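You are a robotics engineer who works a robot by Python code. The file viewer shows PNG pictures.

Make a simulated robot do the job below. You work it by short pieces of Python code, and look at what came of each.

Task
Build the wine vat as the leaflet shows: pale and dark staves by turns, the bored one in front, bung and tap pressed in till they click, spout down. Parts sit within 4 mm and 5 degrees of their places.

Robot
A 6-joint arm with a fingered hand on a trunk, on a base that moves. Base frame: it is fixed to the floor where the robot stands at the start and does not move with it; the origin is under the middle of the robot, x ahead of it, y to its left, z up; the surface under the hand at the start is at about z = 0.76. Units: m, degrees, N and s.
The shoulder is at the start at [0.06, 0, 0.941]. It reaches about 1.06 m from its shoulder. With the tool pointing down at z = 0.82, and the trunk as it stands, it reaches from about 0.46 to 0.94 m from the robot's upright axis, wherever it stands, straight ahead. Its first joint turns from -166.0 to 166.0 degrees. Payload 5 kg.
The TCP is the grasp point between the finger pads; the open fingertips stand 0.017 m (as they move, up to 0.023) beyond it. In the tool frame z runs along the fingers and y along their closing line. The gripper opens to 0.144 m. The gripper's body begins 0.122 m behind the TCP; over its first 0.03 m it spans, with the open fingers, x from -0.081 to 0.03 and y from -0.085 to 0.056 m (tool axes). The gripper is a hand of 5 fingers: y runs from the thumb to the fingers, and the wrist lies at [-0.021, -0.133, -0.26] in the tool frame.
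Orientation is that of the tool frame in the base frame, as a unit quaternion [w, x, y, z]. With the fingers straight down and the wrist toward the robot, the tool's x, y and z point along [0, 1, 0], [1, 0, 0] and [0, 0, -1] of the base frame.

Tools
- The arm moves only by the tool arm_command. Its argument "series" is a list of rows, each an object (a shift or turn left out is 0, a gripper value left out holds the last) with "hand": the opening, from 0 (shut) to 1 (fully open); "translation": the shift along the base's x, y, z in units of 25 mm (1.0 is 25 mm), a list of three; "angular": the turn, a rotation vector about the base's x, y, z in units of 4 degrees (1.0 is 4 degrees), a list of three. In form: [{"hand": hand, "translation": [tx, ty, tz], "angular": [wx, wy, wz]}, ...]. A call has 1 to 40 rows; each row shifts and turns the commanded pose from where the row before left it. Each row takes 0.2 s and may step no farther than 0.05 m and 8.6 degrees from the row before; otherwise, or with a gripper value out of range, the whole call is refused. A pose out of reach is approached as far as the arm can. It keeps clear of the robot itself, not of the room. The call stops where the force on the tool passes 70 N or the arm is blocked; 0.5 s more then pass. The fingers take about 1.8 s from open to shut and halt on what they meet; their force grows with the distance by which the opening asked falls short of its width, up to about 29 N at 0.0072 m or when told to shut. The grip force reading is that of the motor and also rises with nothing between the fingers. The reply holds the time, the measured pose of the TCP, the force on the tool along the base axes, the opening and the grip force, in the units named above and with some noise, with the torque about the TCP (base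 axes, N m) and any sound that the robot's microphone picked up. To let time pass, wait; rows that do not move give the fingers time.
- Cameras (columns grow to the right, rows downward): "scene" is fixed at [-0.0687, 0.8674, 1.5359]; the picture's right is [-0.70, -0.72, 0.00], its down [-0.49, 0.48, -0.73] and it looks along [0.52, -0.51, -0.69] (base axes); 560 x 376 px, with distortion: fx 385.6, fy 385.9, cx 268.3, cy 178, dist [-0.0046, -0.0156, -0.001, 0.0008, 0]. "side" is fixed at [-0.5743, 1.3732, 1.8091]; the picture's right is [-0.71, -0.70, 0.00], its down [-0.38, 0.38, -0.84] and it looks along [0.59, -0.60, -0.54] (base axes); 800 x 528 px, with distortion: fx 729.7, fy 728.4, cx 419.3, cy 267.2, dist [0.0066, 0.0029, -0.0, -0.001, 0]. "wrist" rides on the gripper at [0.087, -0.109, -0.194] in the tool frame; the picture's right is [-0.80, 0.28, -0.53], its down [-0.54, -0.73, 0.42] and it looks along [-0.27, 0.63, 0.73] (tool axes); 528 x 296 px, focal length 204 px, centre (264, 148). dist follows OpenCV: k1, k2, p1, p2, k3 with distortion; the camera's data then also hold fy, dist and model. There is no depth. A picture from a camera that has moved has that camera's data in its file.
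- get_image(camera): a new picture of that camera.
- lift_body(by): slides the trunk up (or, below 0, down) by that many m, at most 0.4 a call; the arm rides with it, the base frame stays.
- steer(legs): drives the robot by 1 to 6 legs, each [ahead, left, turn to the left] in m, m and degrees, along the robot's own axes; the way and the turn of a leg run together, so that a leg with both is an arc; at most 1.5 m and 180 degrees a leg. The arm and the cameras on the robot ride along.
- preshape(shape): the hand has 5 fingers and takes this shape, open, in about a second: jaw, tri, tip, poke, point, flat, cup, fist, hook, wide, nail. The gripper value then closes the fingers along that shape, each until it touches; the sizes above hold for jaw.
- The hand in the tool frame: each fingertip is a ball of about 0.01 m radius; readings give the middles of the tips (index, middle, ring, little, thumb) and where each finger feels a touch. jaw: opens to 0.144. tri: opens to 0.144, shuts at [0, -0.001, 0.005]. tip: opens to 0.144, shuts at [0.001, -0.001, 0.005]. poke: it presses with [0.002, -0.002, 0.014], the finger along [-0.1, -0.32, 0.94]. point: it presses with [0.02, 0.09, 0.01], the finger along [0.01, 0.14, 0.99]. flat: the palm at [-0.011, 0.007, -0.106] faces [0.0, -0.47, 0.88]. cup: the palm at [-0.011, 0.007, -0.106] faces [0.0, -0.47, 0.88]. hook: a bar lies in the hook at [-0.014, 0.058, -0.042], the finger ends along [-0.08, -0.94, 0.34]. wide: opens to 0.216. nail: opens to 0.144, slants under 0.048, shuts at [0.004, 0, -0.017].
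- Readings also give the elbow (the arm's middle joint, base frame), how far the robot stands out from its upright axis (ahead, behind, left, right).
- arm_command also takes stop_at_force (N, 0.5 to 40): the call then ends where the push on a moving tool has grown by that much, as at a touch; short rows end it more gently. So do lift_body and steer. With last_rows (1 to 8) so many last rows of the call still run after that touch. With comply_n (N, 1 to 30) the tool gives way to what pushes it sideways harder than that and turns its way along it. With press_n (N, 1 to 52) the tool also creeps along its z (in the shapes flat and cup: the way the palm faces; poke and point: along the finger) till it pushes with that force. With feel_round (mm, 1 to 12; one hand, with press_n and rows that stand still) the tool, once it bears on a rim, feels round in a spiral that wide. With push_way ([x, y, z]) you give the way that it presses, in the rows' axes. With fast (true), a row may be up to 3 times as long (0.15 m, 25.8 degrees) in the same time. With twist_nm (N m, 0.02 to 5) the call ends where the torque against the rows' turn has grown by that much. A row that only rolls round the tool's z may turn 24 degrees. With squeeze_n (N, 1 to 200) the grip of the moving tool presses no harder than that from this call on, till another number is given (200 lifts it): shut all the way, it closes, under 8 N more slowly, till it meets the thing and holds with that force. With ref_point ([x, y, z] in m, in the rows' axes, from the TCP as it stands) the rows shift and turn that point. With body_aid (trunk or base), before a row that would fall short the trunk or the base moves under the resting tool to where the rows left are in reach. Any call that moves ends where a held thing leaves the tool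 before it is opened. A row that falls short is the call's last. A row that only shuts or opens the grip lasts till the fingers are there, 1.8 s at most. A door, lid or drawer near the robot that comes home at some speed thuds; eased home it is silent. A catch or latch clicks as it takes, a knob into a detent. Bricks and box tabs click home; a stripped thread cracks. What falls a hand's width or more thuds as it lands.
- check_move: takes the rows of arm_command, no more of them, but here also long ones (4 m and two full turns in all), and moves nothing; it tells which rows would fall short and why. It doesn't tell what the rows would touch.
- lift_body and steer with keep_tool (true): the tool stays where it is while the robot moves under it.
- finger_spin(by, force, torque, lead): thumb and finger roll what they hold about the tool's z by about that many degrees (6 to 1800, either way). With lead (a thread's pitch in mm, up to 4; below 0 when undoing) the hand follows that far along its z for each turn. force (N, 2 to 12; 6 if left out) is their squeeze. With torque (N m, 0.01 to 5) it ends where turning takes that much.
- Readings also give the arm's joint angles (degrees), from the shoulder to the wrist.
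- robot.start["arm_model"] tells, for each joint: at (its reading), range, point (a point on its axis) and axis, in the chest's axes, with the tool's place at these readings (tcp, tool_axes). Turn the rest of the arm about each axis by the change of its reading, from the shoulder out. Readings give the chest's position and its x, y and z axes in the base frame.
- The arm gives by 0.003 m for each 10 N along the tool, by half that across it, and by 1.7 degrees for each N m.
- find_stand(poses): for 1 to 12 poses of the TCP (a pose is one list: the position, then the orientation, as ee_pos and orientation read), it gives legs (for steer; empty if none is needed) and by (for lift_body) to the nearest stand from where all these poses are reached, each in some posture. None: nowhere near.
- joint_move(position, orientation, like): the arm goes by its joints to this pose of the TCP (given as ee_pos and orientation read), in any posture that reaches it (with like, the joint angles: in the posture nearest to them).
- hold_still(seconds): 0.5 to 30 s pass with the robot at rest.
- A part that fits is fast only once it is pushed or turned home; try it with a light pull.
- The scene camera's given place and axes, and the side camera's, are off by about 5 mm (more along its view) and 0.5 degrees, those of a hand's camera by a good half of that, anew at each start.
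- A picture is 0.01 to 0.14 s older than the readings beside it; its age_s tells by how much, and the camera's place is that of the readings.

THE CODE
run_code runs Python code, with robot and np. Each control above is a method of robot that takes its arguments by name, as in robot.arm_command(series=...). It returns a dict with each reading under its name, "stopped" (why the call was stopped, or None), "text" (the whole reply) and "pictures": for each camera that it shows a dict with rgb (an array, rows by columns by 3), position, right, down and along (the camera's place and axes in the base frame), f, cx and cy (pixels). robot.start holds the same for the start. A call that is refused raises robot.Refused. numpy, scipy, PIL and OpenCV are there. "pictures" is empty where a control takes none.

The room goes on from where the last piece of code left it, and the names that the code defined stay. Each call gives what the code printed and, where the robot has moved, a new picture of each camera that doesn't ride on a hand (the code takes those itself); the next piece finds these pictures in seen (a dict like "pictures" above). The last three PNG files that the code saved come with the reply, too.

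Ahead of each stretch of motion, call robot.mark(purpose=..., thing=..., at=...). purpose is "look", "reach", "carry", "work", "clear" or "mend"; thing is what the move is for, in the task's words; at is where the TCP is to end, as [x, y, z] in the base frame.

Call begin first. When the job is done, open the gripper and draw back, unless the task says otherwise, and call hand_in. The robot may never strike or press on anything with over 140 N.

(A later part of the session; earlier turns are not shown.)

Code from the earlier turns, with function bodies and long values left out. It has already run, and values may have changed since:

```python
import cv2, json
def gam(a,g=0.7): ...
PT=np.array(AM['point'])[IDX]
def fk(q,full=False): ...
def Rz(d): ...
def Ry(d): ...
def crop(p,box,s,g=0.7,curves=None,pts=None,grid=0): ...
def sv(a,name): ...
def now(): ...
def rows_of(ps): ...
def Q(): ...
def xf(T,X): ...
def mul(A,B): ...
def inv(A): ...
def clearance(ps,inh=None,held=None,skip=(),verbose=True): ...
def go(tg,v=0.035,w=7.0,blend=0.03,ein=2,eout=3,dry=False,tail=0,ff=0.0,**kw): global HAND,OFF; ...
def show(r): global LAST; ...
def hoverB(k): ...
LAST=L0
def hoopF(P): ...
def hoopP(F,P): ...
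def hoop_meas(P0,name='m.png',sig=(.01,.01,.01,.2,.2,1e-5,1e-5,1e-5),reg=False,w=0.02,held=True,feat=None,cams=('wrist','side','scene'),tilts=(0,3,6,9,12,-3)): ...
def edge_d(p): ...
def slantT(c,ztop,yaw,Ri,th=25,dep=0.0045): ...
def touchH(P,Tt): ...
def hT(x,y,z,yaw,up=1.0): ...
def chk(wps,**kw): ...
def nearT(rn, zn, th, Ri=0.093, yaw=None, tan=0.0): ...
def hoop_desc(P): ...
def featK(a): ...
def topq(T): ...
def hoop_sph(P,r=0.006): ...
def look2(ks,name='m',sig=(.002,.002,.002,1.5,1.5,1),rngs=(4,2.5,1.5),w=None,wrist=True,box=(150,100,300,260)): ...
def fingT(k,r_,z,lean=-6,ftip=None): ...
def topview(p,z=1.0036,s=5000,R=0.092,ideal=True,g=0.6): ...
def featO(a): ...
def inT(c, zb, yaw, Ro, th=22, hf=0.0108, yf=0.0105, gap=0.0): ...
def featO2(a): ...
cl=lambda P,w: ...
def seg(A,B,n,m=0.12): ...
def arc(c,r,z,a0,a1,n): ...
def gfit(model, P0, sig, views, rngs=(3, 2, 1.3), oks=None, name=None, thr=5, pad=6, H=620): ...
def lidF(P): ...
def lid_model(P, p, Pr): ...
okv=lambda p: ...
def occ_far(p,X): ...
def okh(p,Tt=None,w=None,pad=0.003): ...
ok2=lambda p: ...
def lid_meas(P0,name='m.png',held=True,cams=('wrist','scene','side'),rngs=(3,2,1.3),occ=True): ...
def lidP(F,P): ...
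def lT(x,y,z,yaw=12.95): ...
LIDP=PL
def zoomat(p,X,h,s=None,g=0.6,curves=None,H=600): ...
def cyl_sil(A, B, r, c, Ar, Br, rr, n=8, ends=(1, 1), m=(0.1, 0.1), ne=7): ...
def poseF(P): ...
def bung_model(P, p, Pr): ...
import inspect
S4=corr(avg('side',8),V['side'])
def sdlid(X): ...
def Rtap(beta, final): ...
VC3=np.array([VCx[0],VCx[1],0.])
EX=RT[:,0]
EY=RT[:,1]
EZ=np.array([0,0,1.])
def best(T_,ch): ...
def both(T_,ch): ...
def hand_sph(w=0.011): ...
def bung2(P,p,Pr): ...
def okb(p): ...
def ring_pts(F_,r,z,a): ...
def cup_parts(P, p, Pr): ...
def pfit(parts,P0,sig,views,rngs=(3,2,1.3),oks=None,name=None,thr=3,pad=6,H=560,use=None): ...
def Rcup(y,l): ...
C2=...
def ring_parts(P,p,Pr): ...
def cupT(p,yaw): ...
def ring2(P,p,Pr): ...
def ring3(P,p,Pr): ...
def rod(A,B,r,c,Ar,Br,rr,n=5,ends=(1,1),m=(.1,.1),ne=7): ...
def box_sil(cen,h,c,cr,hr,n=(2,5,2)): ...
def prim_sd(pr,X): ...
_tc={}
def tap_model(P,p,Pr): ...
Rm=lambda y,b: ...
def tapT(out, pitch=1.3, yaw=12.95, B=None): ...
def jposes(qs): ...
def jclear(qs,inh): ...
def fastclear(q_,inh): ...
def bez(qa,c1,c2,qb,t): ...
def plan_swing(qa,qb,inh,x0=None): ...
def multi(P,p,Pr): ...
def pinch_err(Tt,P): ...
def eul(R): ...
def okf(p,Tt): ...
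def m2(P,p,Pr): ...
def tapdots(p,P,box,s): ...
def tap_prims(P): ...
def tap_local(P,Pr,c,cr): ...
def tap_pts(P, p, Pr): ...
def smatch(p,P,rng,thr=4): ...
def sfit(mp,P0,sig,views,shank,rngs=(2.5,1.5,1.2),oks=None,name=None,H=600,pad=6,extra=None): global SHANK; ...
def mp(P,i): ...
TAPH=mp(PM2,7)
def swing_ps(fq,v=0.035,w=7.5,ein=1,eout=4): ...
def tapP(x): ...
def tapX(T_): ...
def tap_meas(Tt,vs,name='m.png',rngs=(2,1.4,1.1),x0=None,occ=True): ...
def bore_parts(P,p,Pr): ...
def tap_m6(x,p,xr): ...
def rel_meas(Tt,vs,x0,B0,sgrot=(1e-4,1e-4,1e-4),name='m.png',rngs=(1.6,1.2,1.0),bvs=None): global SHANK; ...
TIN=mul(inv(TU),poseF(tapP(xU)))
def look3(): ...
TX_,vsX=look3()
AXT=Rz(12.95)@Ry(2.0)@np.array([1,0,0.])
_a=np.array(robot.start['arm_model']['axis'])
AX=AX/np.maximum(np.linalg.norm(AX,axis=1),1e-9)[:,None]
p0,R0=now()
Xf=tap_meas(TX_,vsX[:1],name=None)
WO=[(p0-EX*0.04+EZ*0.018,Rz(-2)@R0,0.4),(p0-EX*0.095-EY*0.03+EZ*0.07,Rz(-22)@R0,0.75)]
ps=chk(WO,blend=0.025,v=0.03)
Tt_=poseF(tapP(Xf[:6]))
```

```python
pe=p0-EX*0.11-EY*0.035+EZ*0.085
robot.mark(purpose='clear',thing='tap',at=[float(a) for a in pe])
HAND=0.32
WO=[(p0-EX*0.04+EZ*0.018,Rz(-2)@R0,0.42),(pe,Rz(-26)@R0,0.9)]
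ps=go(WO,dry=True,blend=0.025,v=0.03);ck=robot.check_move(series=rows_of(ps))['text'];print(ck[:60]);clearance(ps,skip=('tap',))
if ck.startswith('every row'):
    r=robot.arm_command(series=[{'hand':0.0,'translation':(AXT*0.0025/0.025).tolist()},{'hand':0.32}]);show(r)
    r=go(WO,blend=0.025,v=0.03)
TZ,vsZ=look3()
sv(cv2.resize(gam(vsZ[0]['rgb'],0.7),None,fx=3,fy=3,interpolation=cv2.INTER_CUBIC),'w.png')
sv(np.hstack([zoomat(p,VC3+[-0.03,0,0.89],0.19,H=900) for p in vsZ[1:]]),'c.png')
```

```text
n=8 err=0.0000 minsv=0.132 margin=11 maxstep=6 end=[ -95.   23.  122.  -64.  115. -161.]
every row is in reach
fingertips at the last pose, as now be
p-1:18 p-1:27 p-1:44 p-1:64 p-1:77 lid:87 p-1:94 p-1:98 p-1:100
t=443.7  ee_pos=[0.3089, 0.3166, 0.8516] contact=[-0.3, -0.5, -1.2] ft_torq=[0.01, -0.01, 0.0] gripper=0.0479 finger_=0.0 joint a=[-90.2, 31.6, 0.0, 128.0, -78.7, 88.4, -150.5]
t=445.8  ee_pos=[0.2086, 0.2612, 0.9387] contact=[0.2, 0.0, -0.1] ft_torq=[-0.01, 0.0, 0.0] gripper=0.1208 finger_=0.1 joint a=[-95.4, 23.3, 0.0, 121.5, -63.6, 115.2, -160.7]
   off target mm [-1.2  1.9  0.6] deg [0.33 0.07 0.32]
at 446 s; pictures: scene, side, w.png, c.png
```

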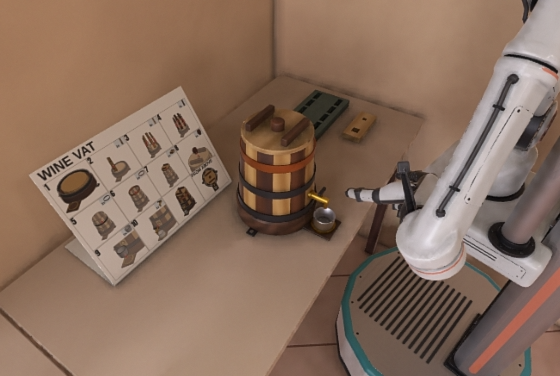

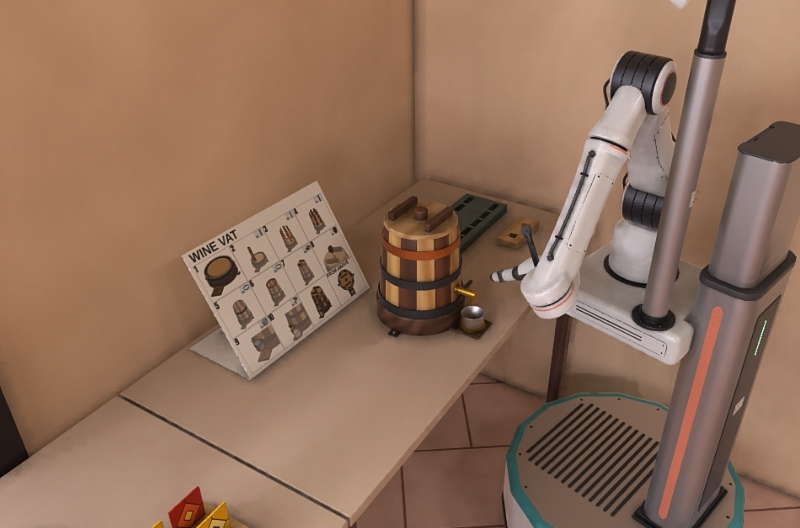

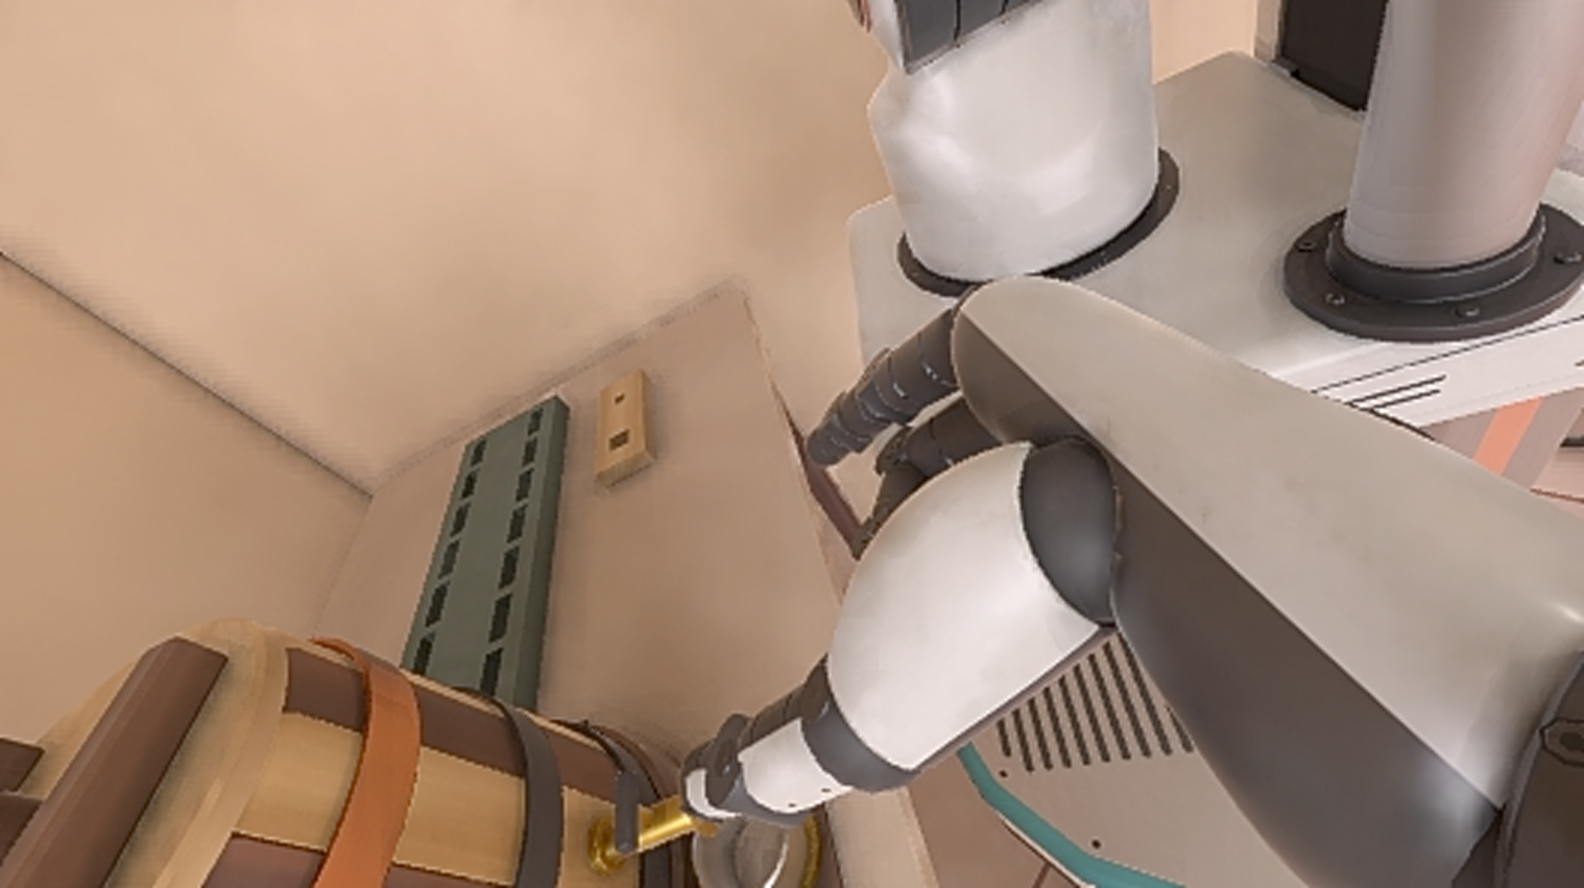

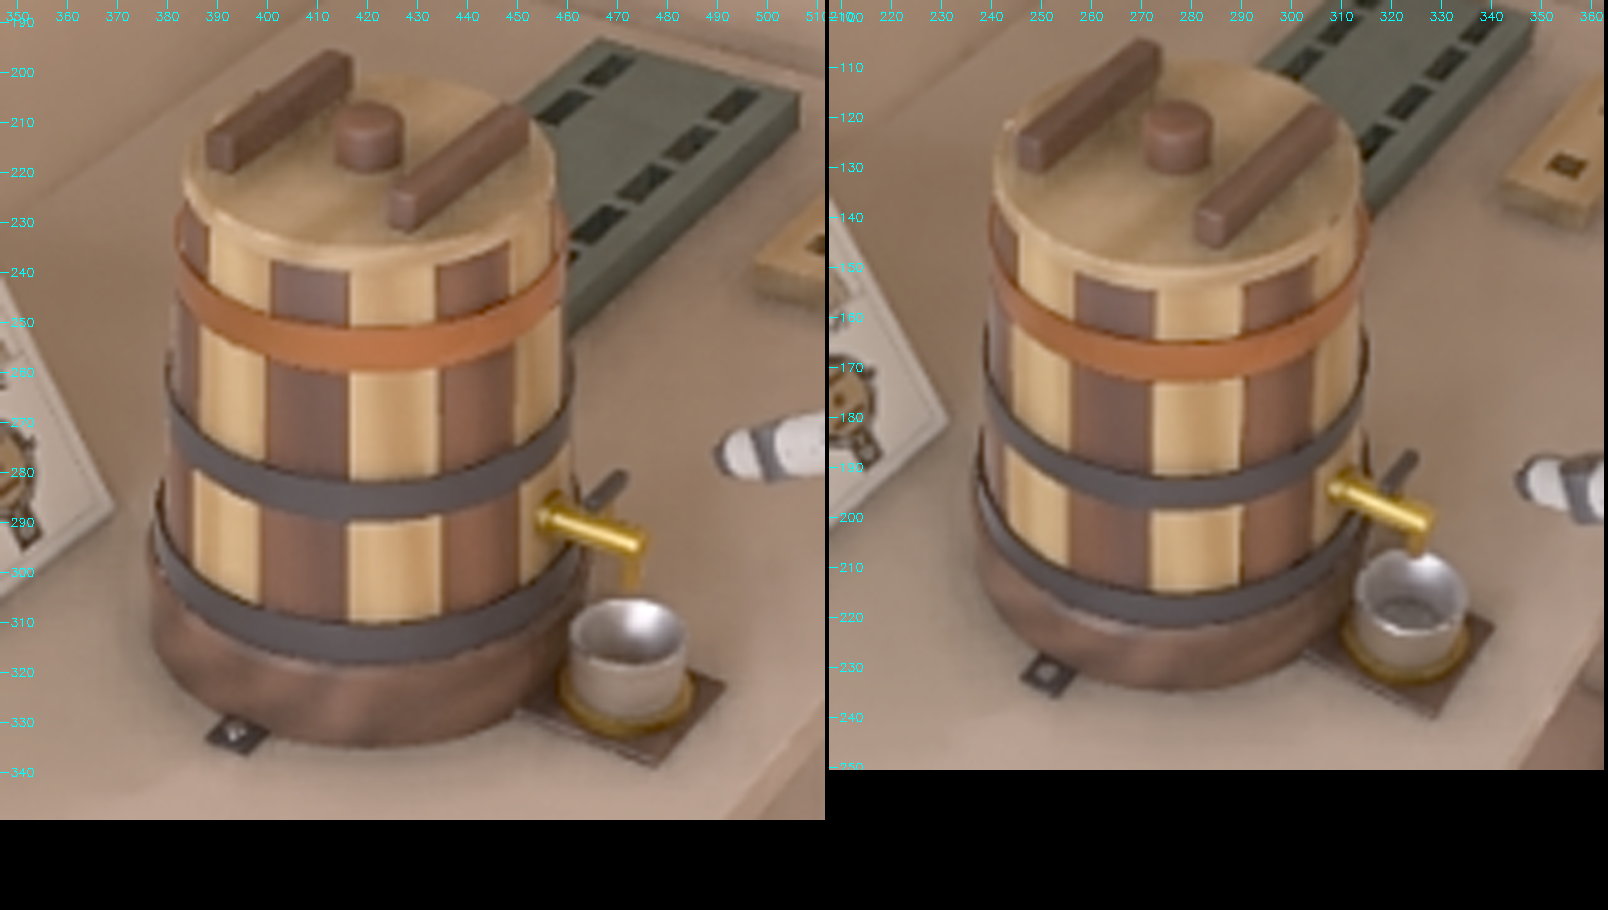

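```python
SHANK=False;_tc.clear()
def mpf(P,i):
    x_=P[:6].copy();x_[:3]+=P[6+3*i:9+3*i];return tapP(x_)
x0=np.r_[0.3432,0.325,0.8535,12.95,1.5,0]
PF,sd=sfit(mpf,np.r_[x0,np.zeros(9)],np.r_[.002,.002,.002,3,3,5,np.full(9,.001)],vsZ,[False]*3,oks=[okh(vsZ[0],TZ,pad=0),None,None],name='m.png',rngs=(2.5,1.5,1.1),pad=8)
print('tap',np.round(PF[:6],4),np.round(sd[:6],3))
print('lid');LF_=gfit(lid_model,LIDP,[.003,.003,.003,3,2,2]+[1e-5]*6,vsZ[1:],name='l.png')
print('bung');BF=gfit(bung_model,[.4375,.348,1.034,0,0,0,.0159,.0193],[.002,.002,.002,1e-4,2,2,1e-5,1e-5],vsZ[1:],rngs=(2,1.3))
print('cup');CF=pfit(cup_parts,np.r_[.3,.3148,.7655,0,0,0,C2[6:]],[.002,.002,.001,1e-4,2,2,1e-5,1e-5,1e-5,1e-5,1e-5],vsZ[1:],rngs=(2,1.3),use=[[0],[0]])
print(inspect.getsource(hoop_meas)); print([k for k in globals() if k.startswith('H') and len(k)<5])
```

```text
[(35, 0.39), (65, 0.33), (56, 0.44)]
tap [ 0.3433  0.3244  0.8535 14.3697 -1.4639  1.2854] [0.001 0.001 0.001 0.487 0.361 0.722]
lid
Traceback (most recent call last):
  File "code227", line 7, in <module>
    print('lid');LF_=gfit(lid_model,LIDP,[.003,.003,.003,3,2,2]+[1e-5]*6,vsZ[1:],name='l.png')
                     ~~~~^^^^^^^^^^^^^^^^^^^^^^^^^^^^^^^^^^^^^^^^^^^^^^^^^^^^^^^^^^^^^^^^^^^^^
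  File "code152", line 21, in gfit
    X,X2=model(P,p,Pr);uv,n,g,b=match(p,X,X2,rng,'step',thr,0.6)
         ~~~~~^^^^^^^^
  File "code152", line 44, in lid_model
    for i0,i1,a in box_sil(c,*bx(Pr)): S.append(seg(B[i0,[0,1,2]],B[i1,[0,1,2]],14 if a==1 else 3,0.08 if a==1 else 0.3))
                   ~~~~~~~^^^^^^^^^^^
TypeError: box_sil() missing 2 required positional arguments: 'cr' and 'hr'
at 446 s; pictures: m.png
```

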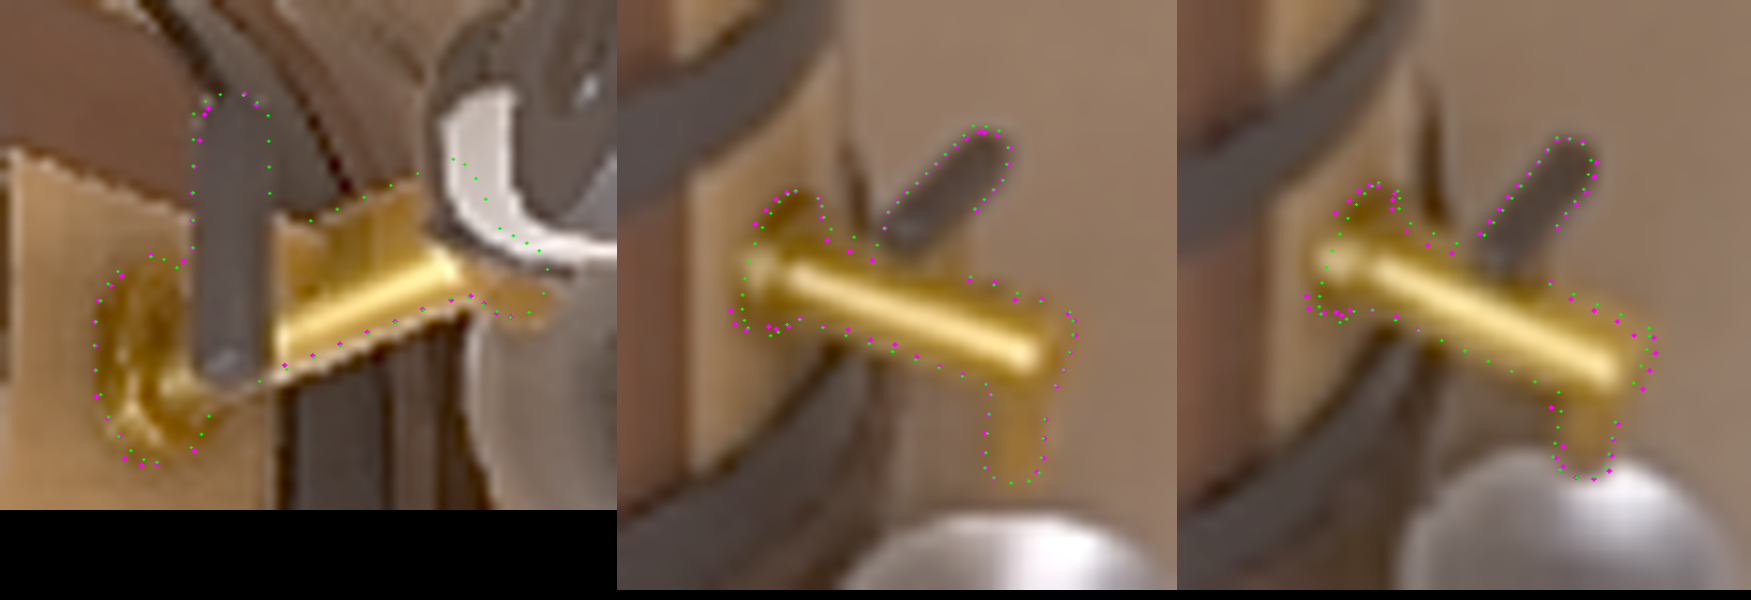

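```python
import linecache, re
src=''.join(linecache.getlines('code152'));m_=re.search(r'^def box_sil.*?(?=^def )',src,re.S|re.M)
_new=box_sil;ns={};exec(m_.group(0),globals(),ns);_old=ns['box_sil']
def box_sil(*a,**k): return _old(*a,**k) if len(a)==3 else _new(*a,**k)
print('lid');LF_=gfit(lid_model,LIDP,[.003,.003,.003,3,2,2]+[1e-5]*6,vsZ[1:],name='l.png')
print('bung');BF=gfit(bung_model,[.4375,.348,1.034,0,0,0,.0159,.0193],[.002,.002,.002,1e-4,2,2,1e-5,1e-5],vsZ[1:],rngs=(2,1.3))
print('cup');CF=pfit(cup_parts,np.r_[.3,.3148,.7655,0,0,0,C2[6:]],[.002,.002,.001,1e-4,2,2,1e-5,1e-5,1e-5,1e-5,1e-5],vsZ[1:],rngs=(2,1.3),use=[[0],[0]])
SHANK=False
print('tap, fixed cameras only');sfit_=sfit(mpf,np.r_[x0,np.zeros(6)],np.r_[.002,.002,.002,3,3,5,np.full(6,.001)],vsZ[1:],[False]*2,rngs=(2,1.3,1.1));print(np.round(sfit_[0][:6],4),np.round(sfit_[1][:6],3))
def tapv(P,p,Pr):
    i=[id(a) for a in vsZ].index(id(p));return tap_model(mpf(P,i),p,mpf(Pr,i))
print('tap, plain edges');PG=gfit(tapv,np.r_[x0,np.zeros(9)],np.r_[.002,.002,.002,3,3,5,np.full(9,.001)],vsZ,rngs=(2,1.3,1.0),oks=[okh(vsZ[0],TZ,pad=0),None,None],thr=4,name='m.png',pad=8)
ims=[]
for pit in (0,2.7):
    xx=PG[:6].copy();xx[3:]=[12.95,pit,0];xx[:3]+=PG[6:9];ims.append(tapdots(vsZ[0],tapP(xx),(188,250,250,296),14))
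sv(np.hstack(ims),'b.png')
```

```text
lid
[ 0.4391  0.3468  1.0134 11.2793 -0.0711 -0.0439  0.082   0.0113  0.0414  0.0544  0.0491  0.0193] [(111, 0.5), (124, 0.42)]
bung
[ 0.4384  0.3478  1.0333  0.     -0.2367 -1.071   0.0159  0.0193] [(32, 0.32), (30, 0.19)]
cup
[ 0.299   0.3161  0.7647 -0.      0.1837  2.0118  0.0265  0.0353  0.0255  0.0201  0.0054] [(35, 0.3), (36, 0.45)]
tap, fixed cameras only
[(65, 0.33), (56, 0.42)]
[ 0.3426  0.3255  0.854  13.8201 -1.3579  1.1769] [0.001 0.001 0.001 0.772 0.443 1.361]
tap, plain edges
[ 0.3423  0.3258  0.8544 14.9821 -1.0206  3.6682 -0.     -0.0004  0.0007 -0.0003  0.0003 -0.0005  0.0001  0.0003 -0.    ] [(42, 0.45), (59, 0.38), (52, 0.4)]
at 446 s; pictures: l.png, m.png, b.png
```

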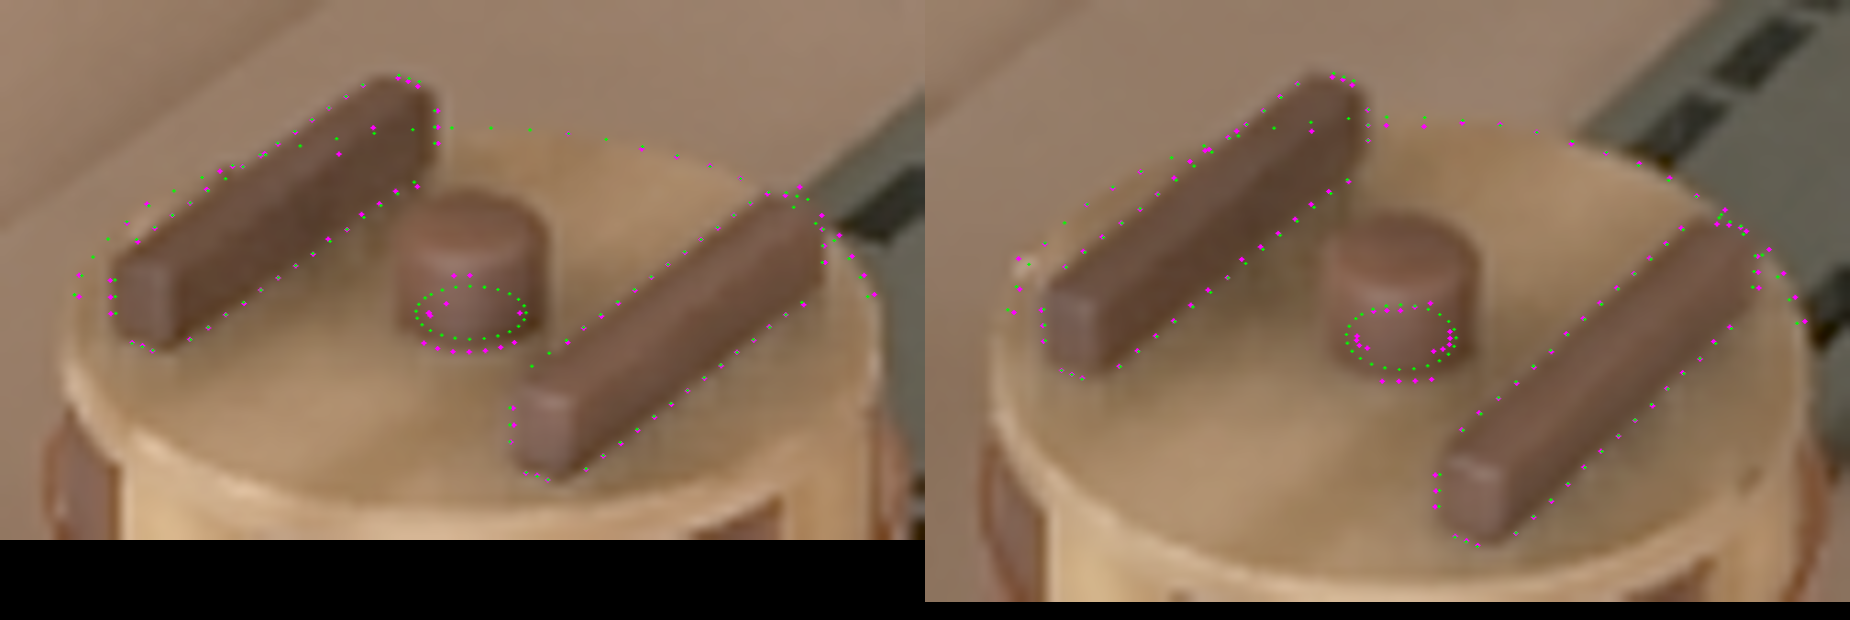

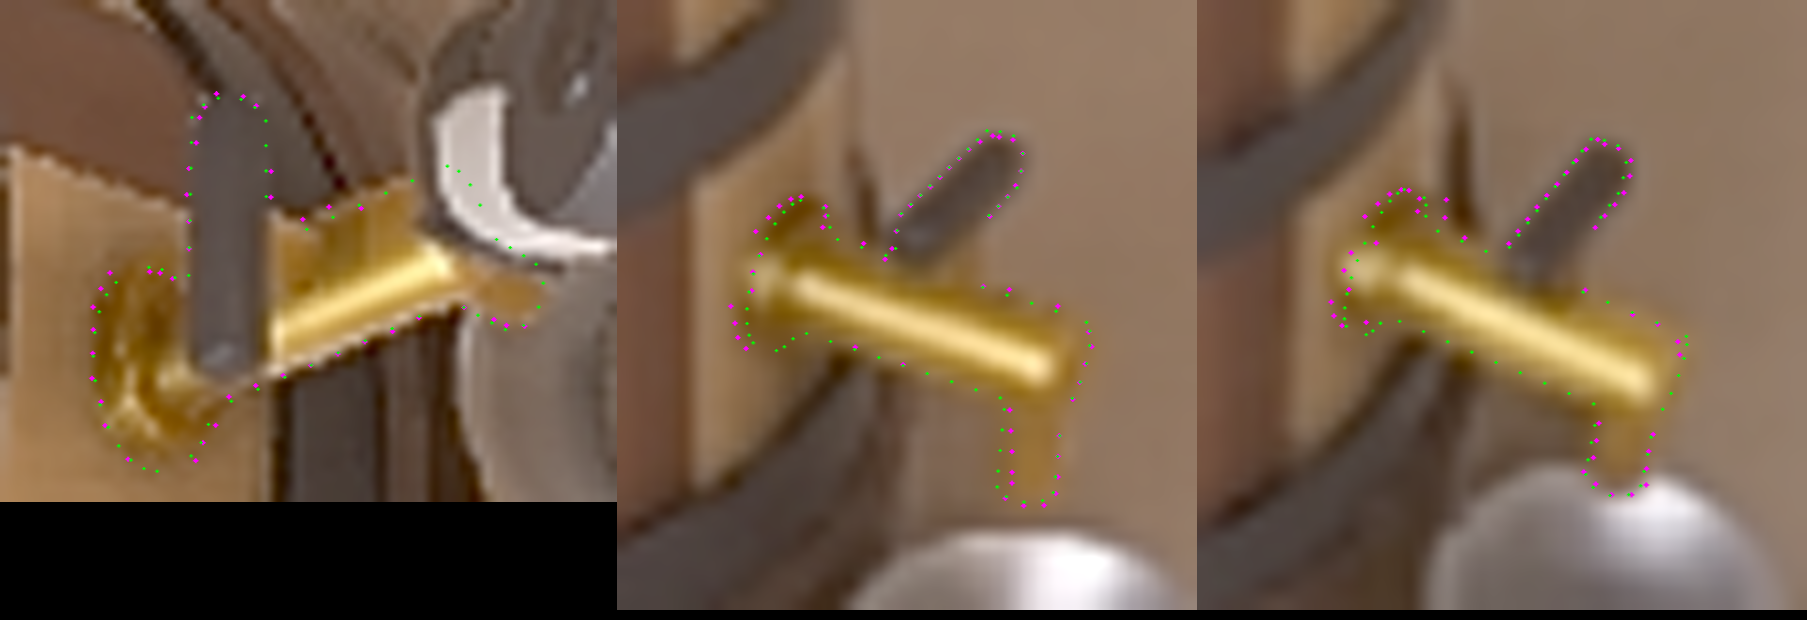

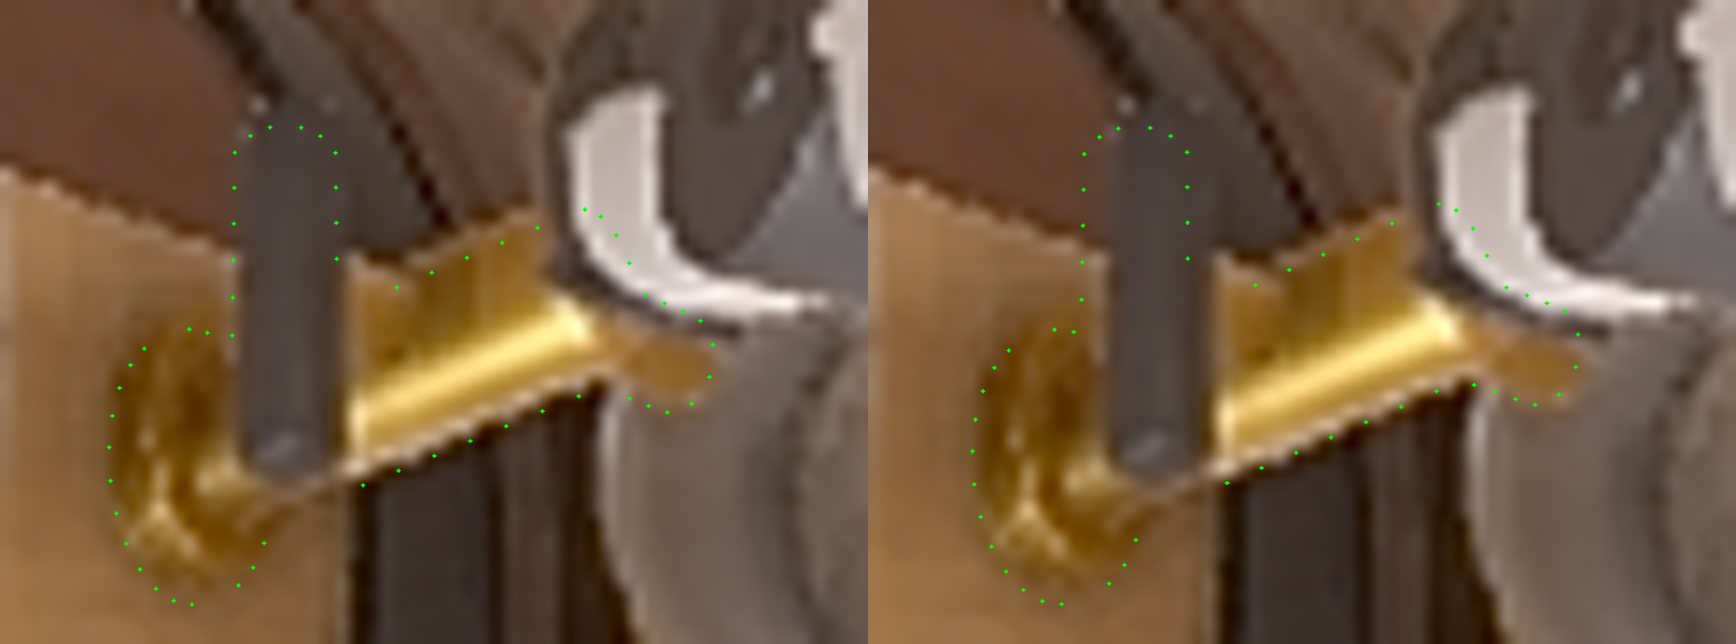

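```python
def dif(a,b,box,s):
    A=a['rgb'].astype(float);B=b['rgb'].astype(float);B*=np.median(A.reshape(-1,3),0)/np.median(B.reshape(-1,3),0)
    d=np.clip(128+(B-A)*2.5,0,255).astype(np.uint8)[box[1]:box[3],box[0]:box[2]];return cv2.resize(d,None,fx=s,fy=s,interpolation=cv2.INTER_CUBIC)
st=robot.start['pictures']['side']
sv(np.hstack([dif(S4,vsZ[1],(340,170,550,350),4.4),crop(vsZ[1],(340,170,550,350),4.4,0.7)]),'b.png')
sv(np.hstack([gam(st['rgb'],0.7),gam(vsZ[1]['rgb'],0.7)]),'c.png')
```

```text
at 446 s; pictures: b.png, c.png
```

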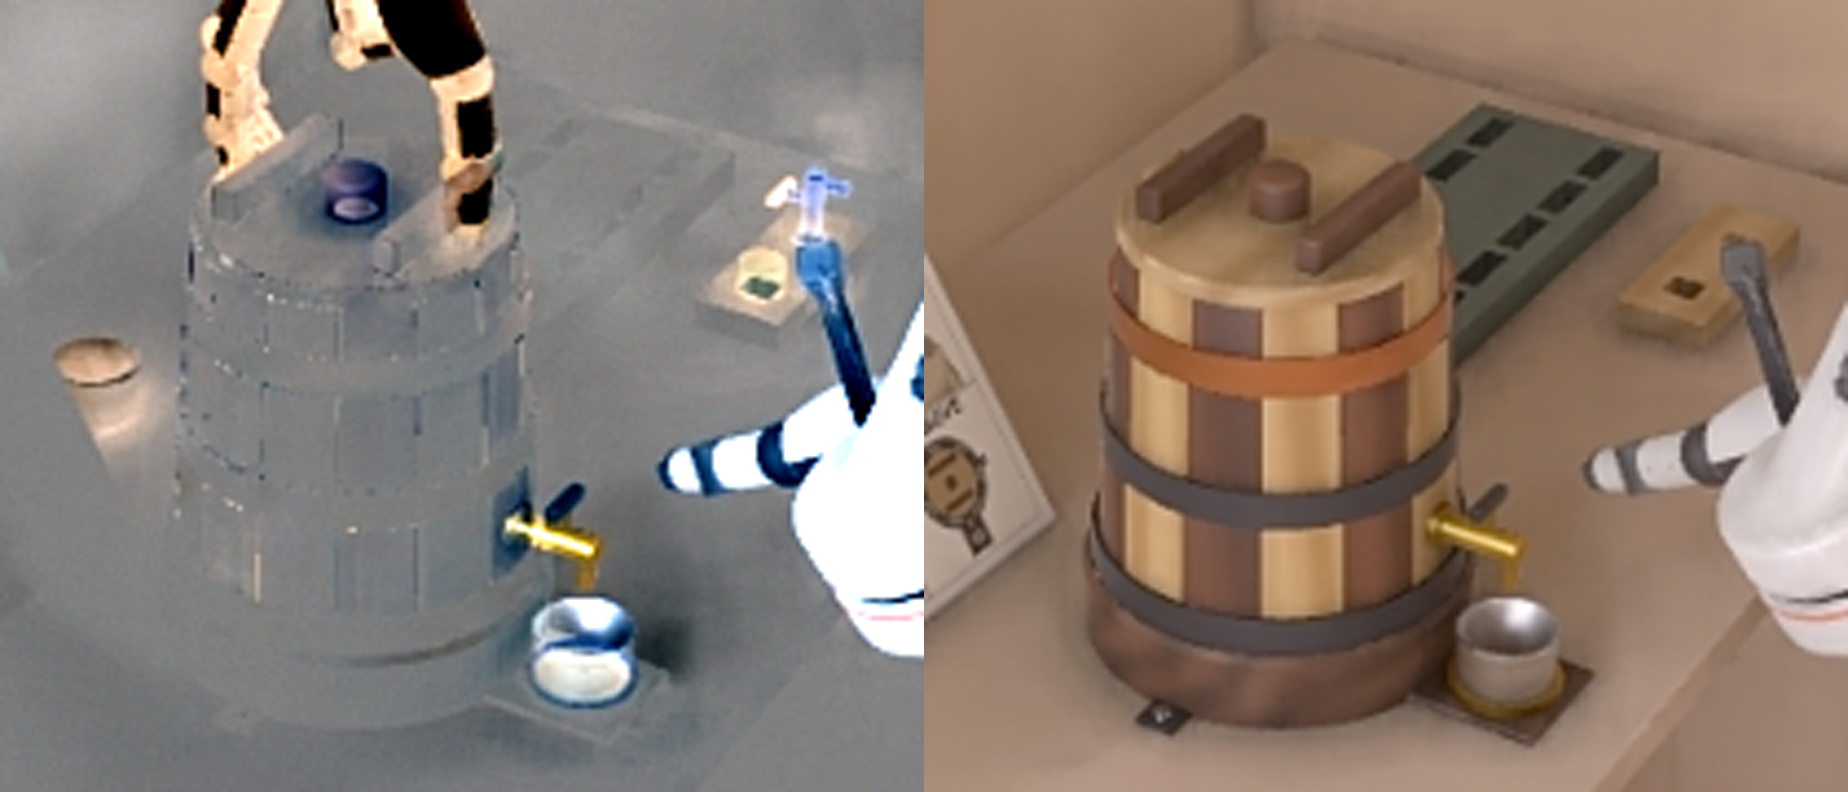

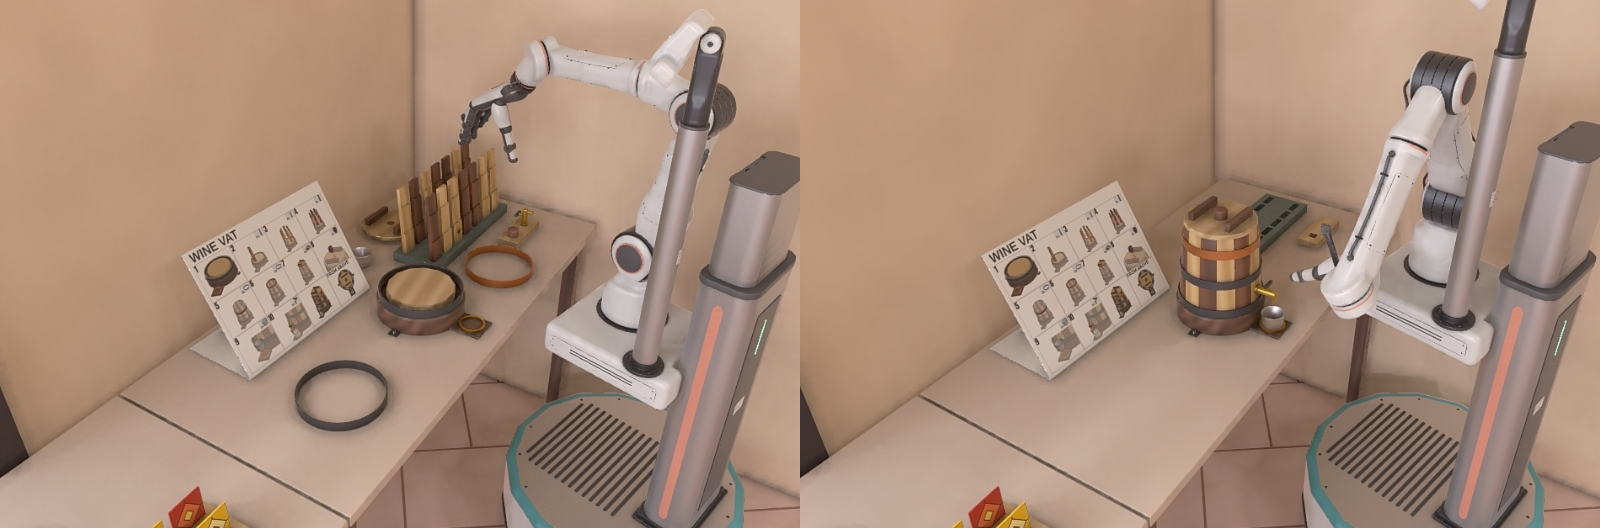

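Request:
hand_in()

```text
Handed in.
```

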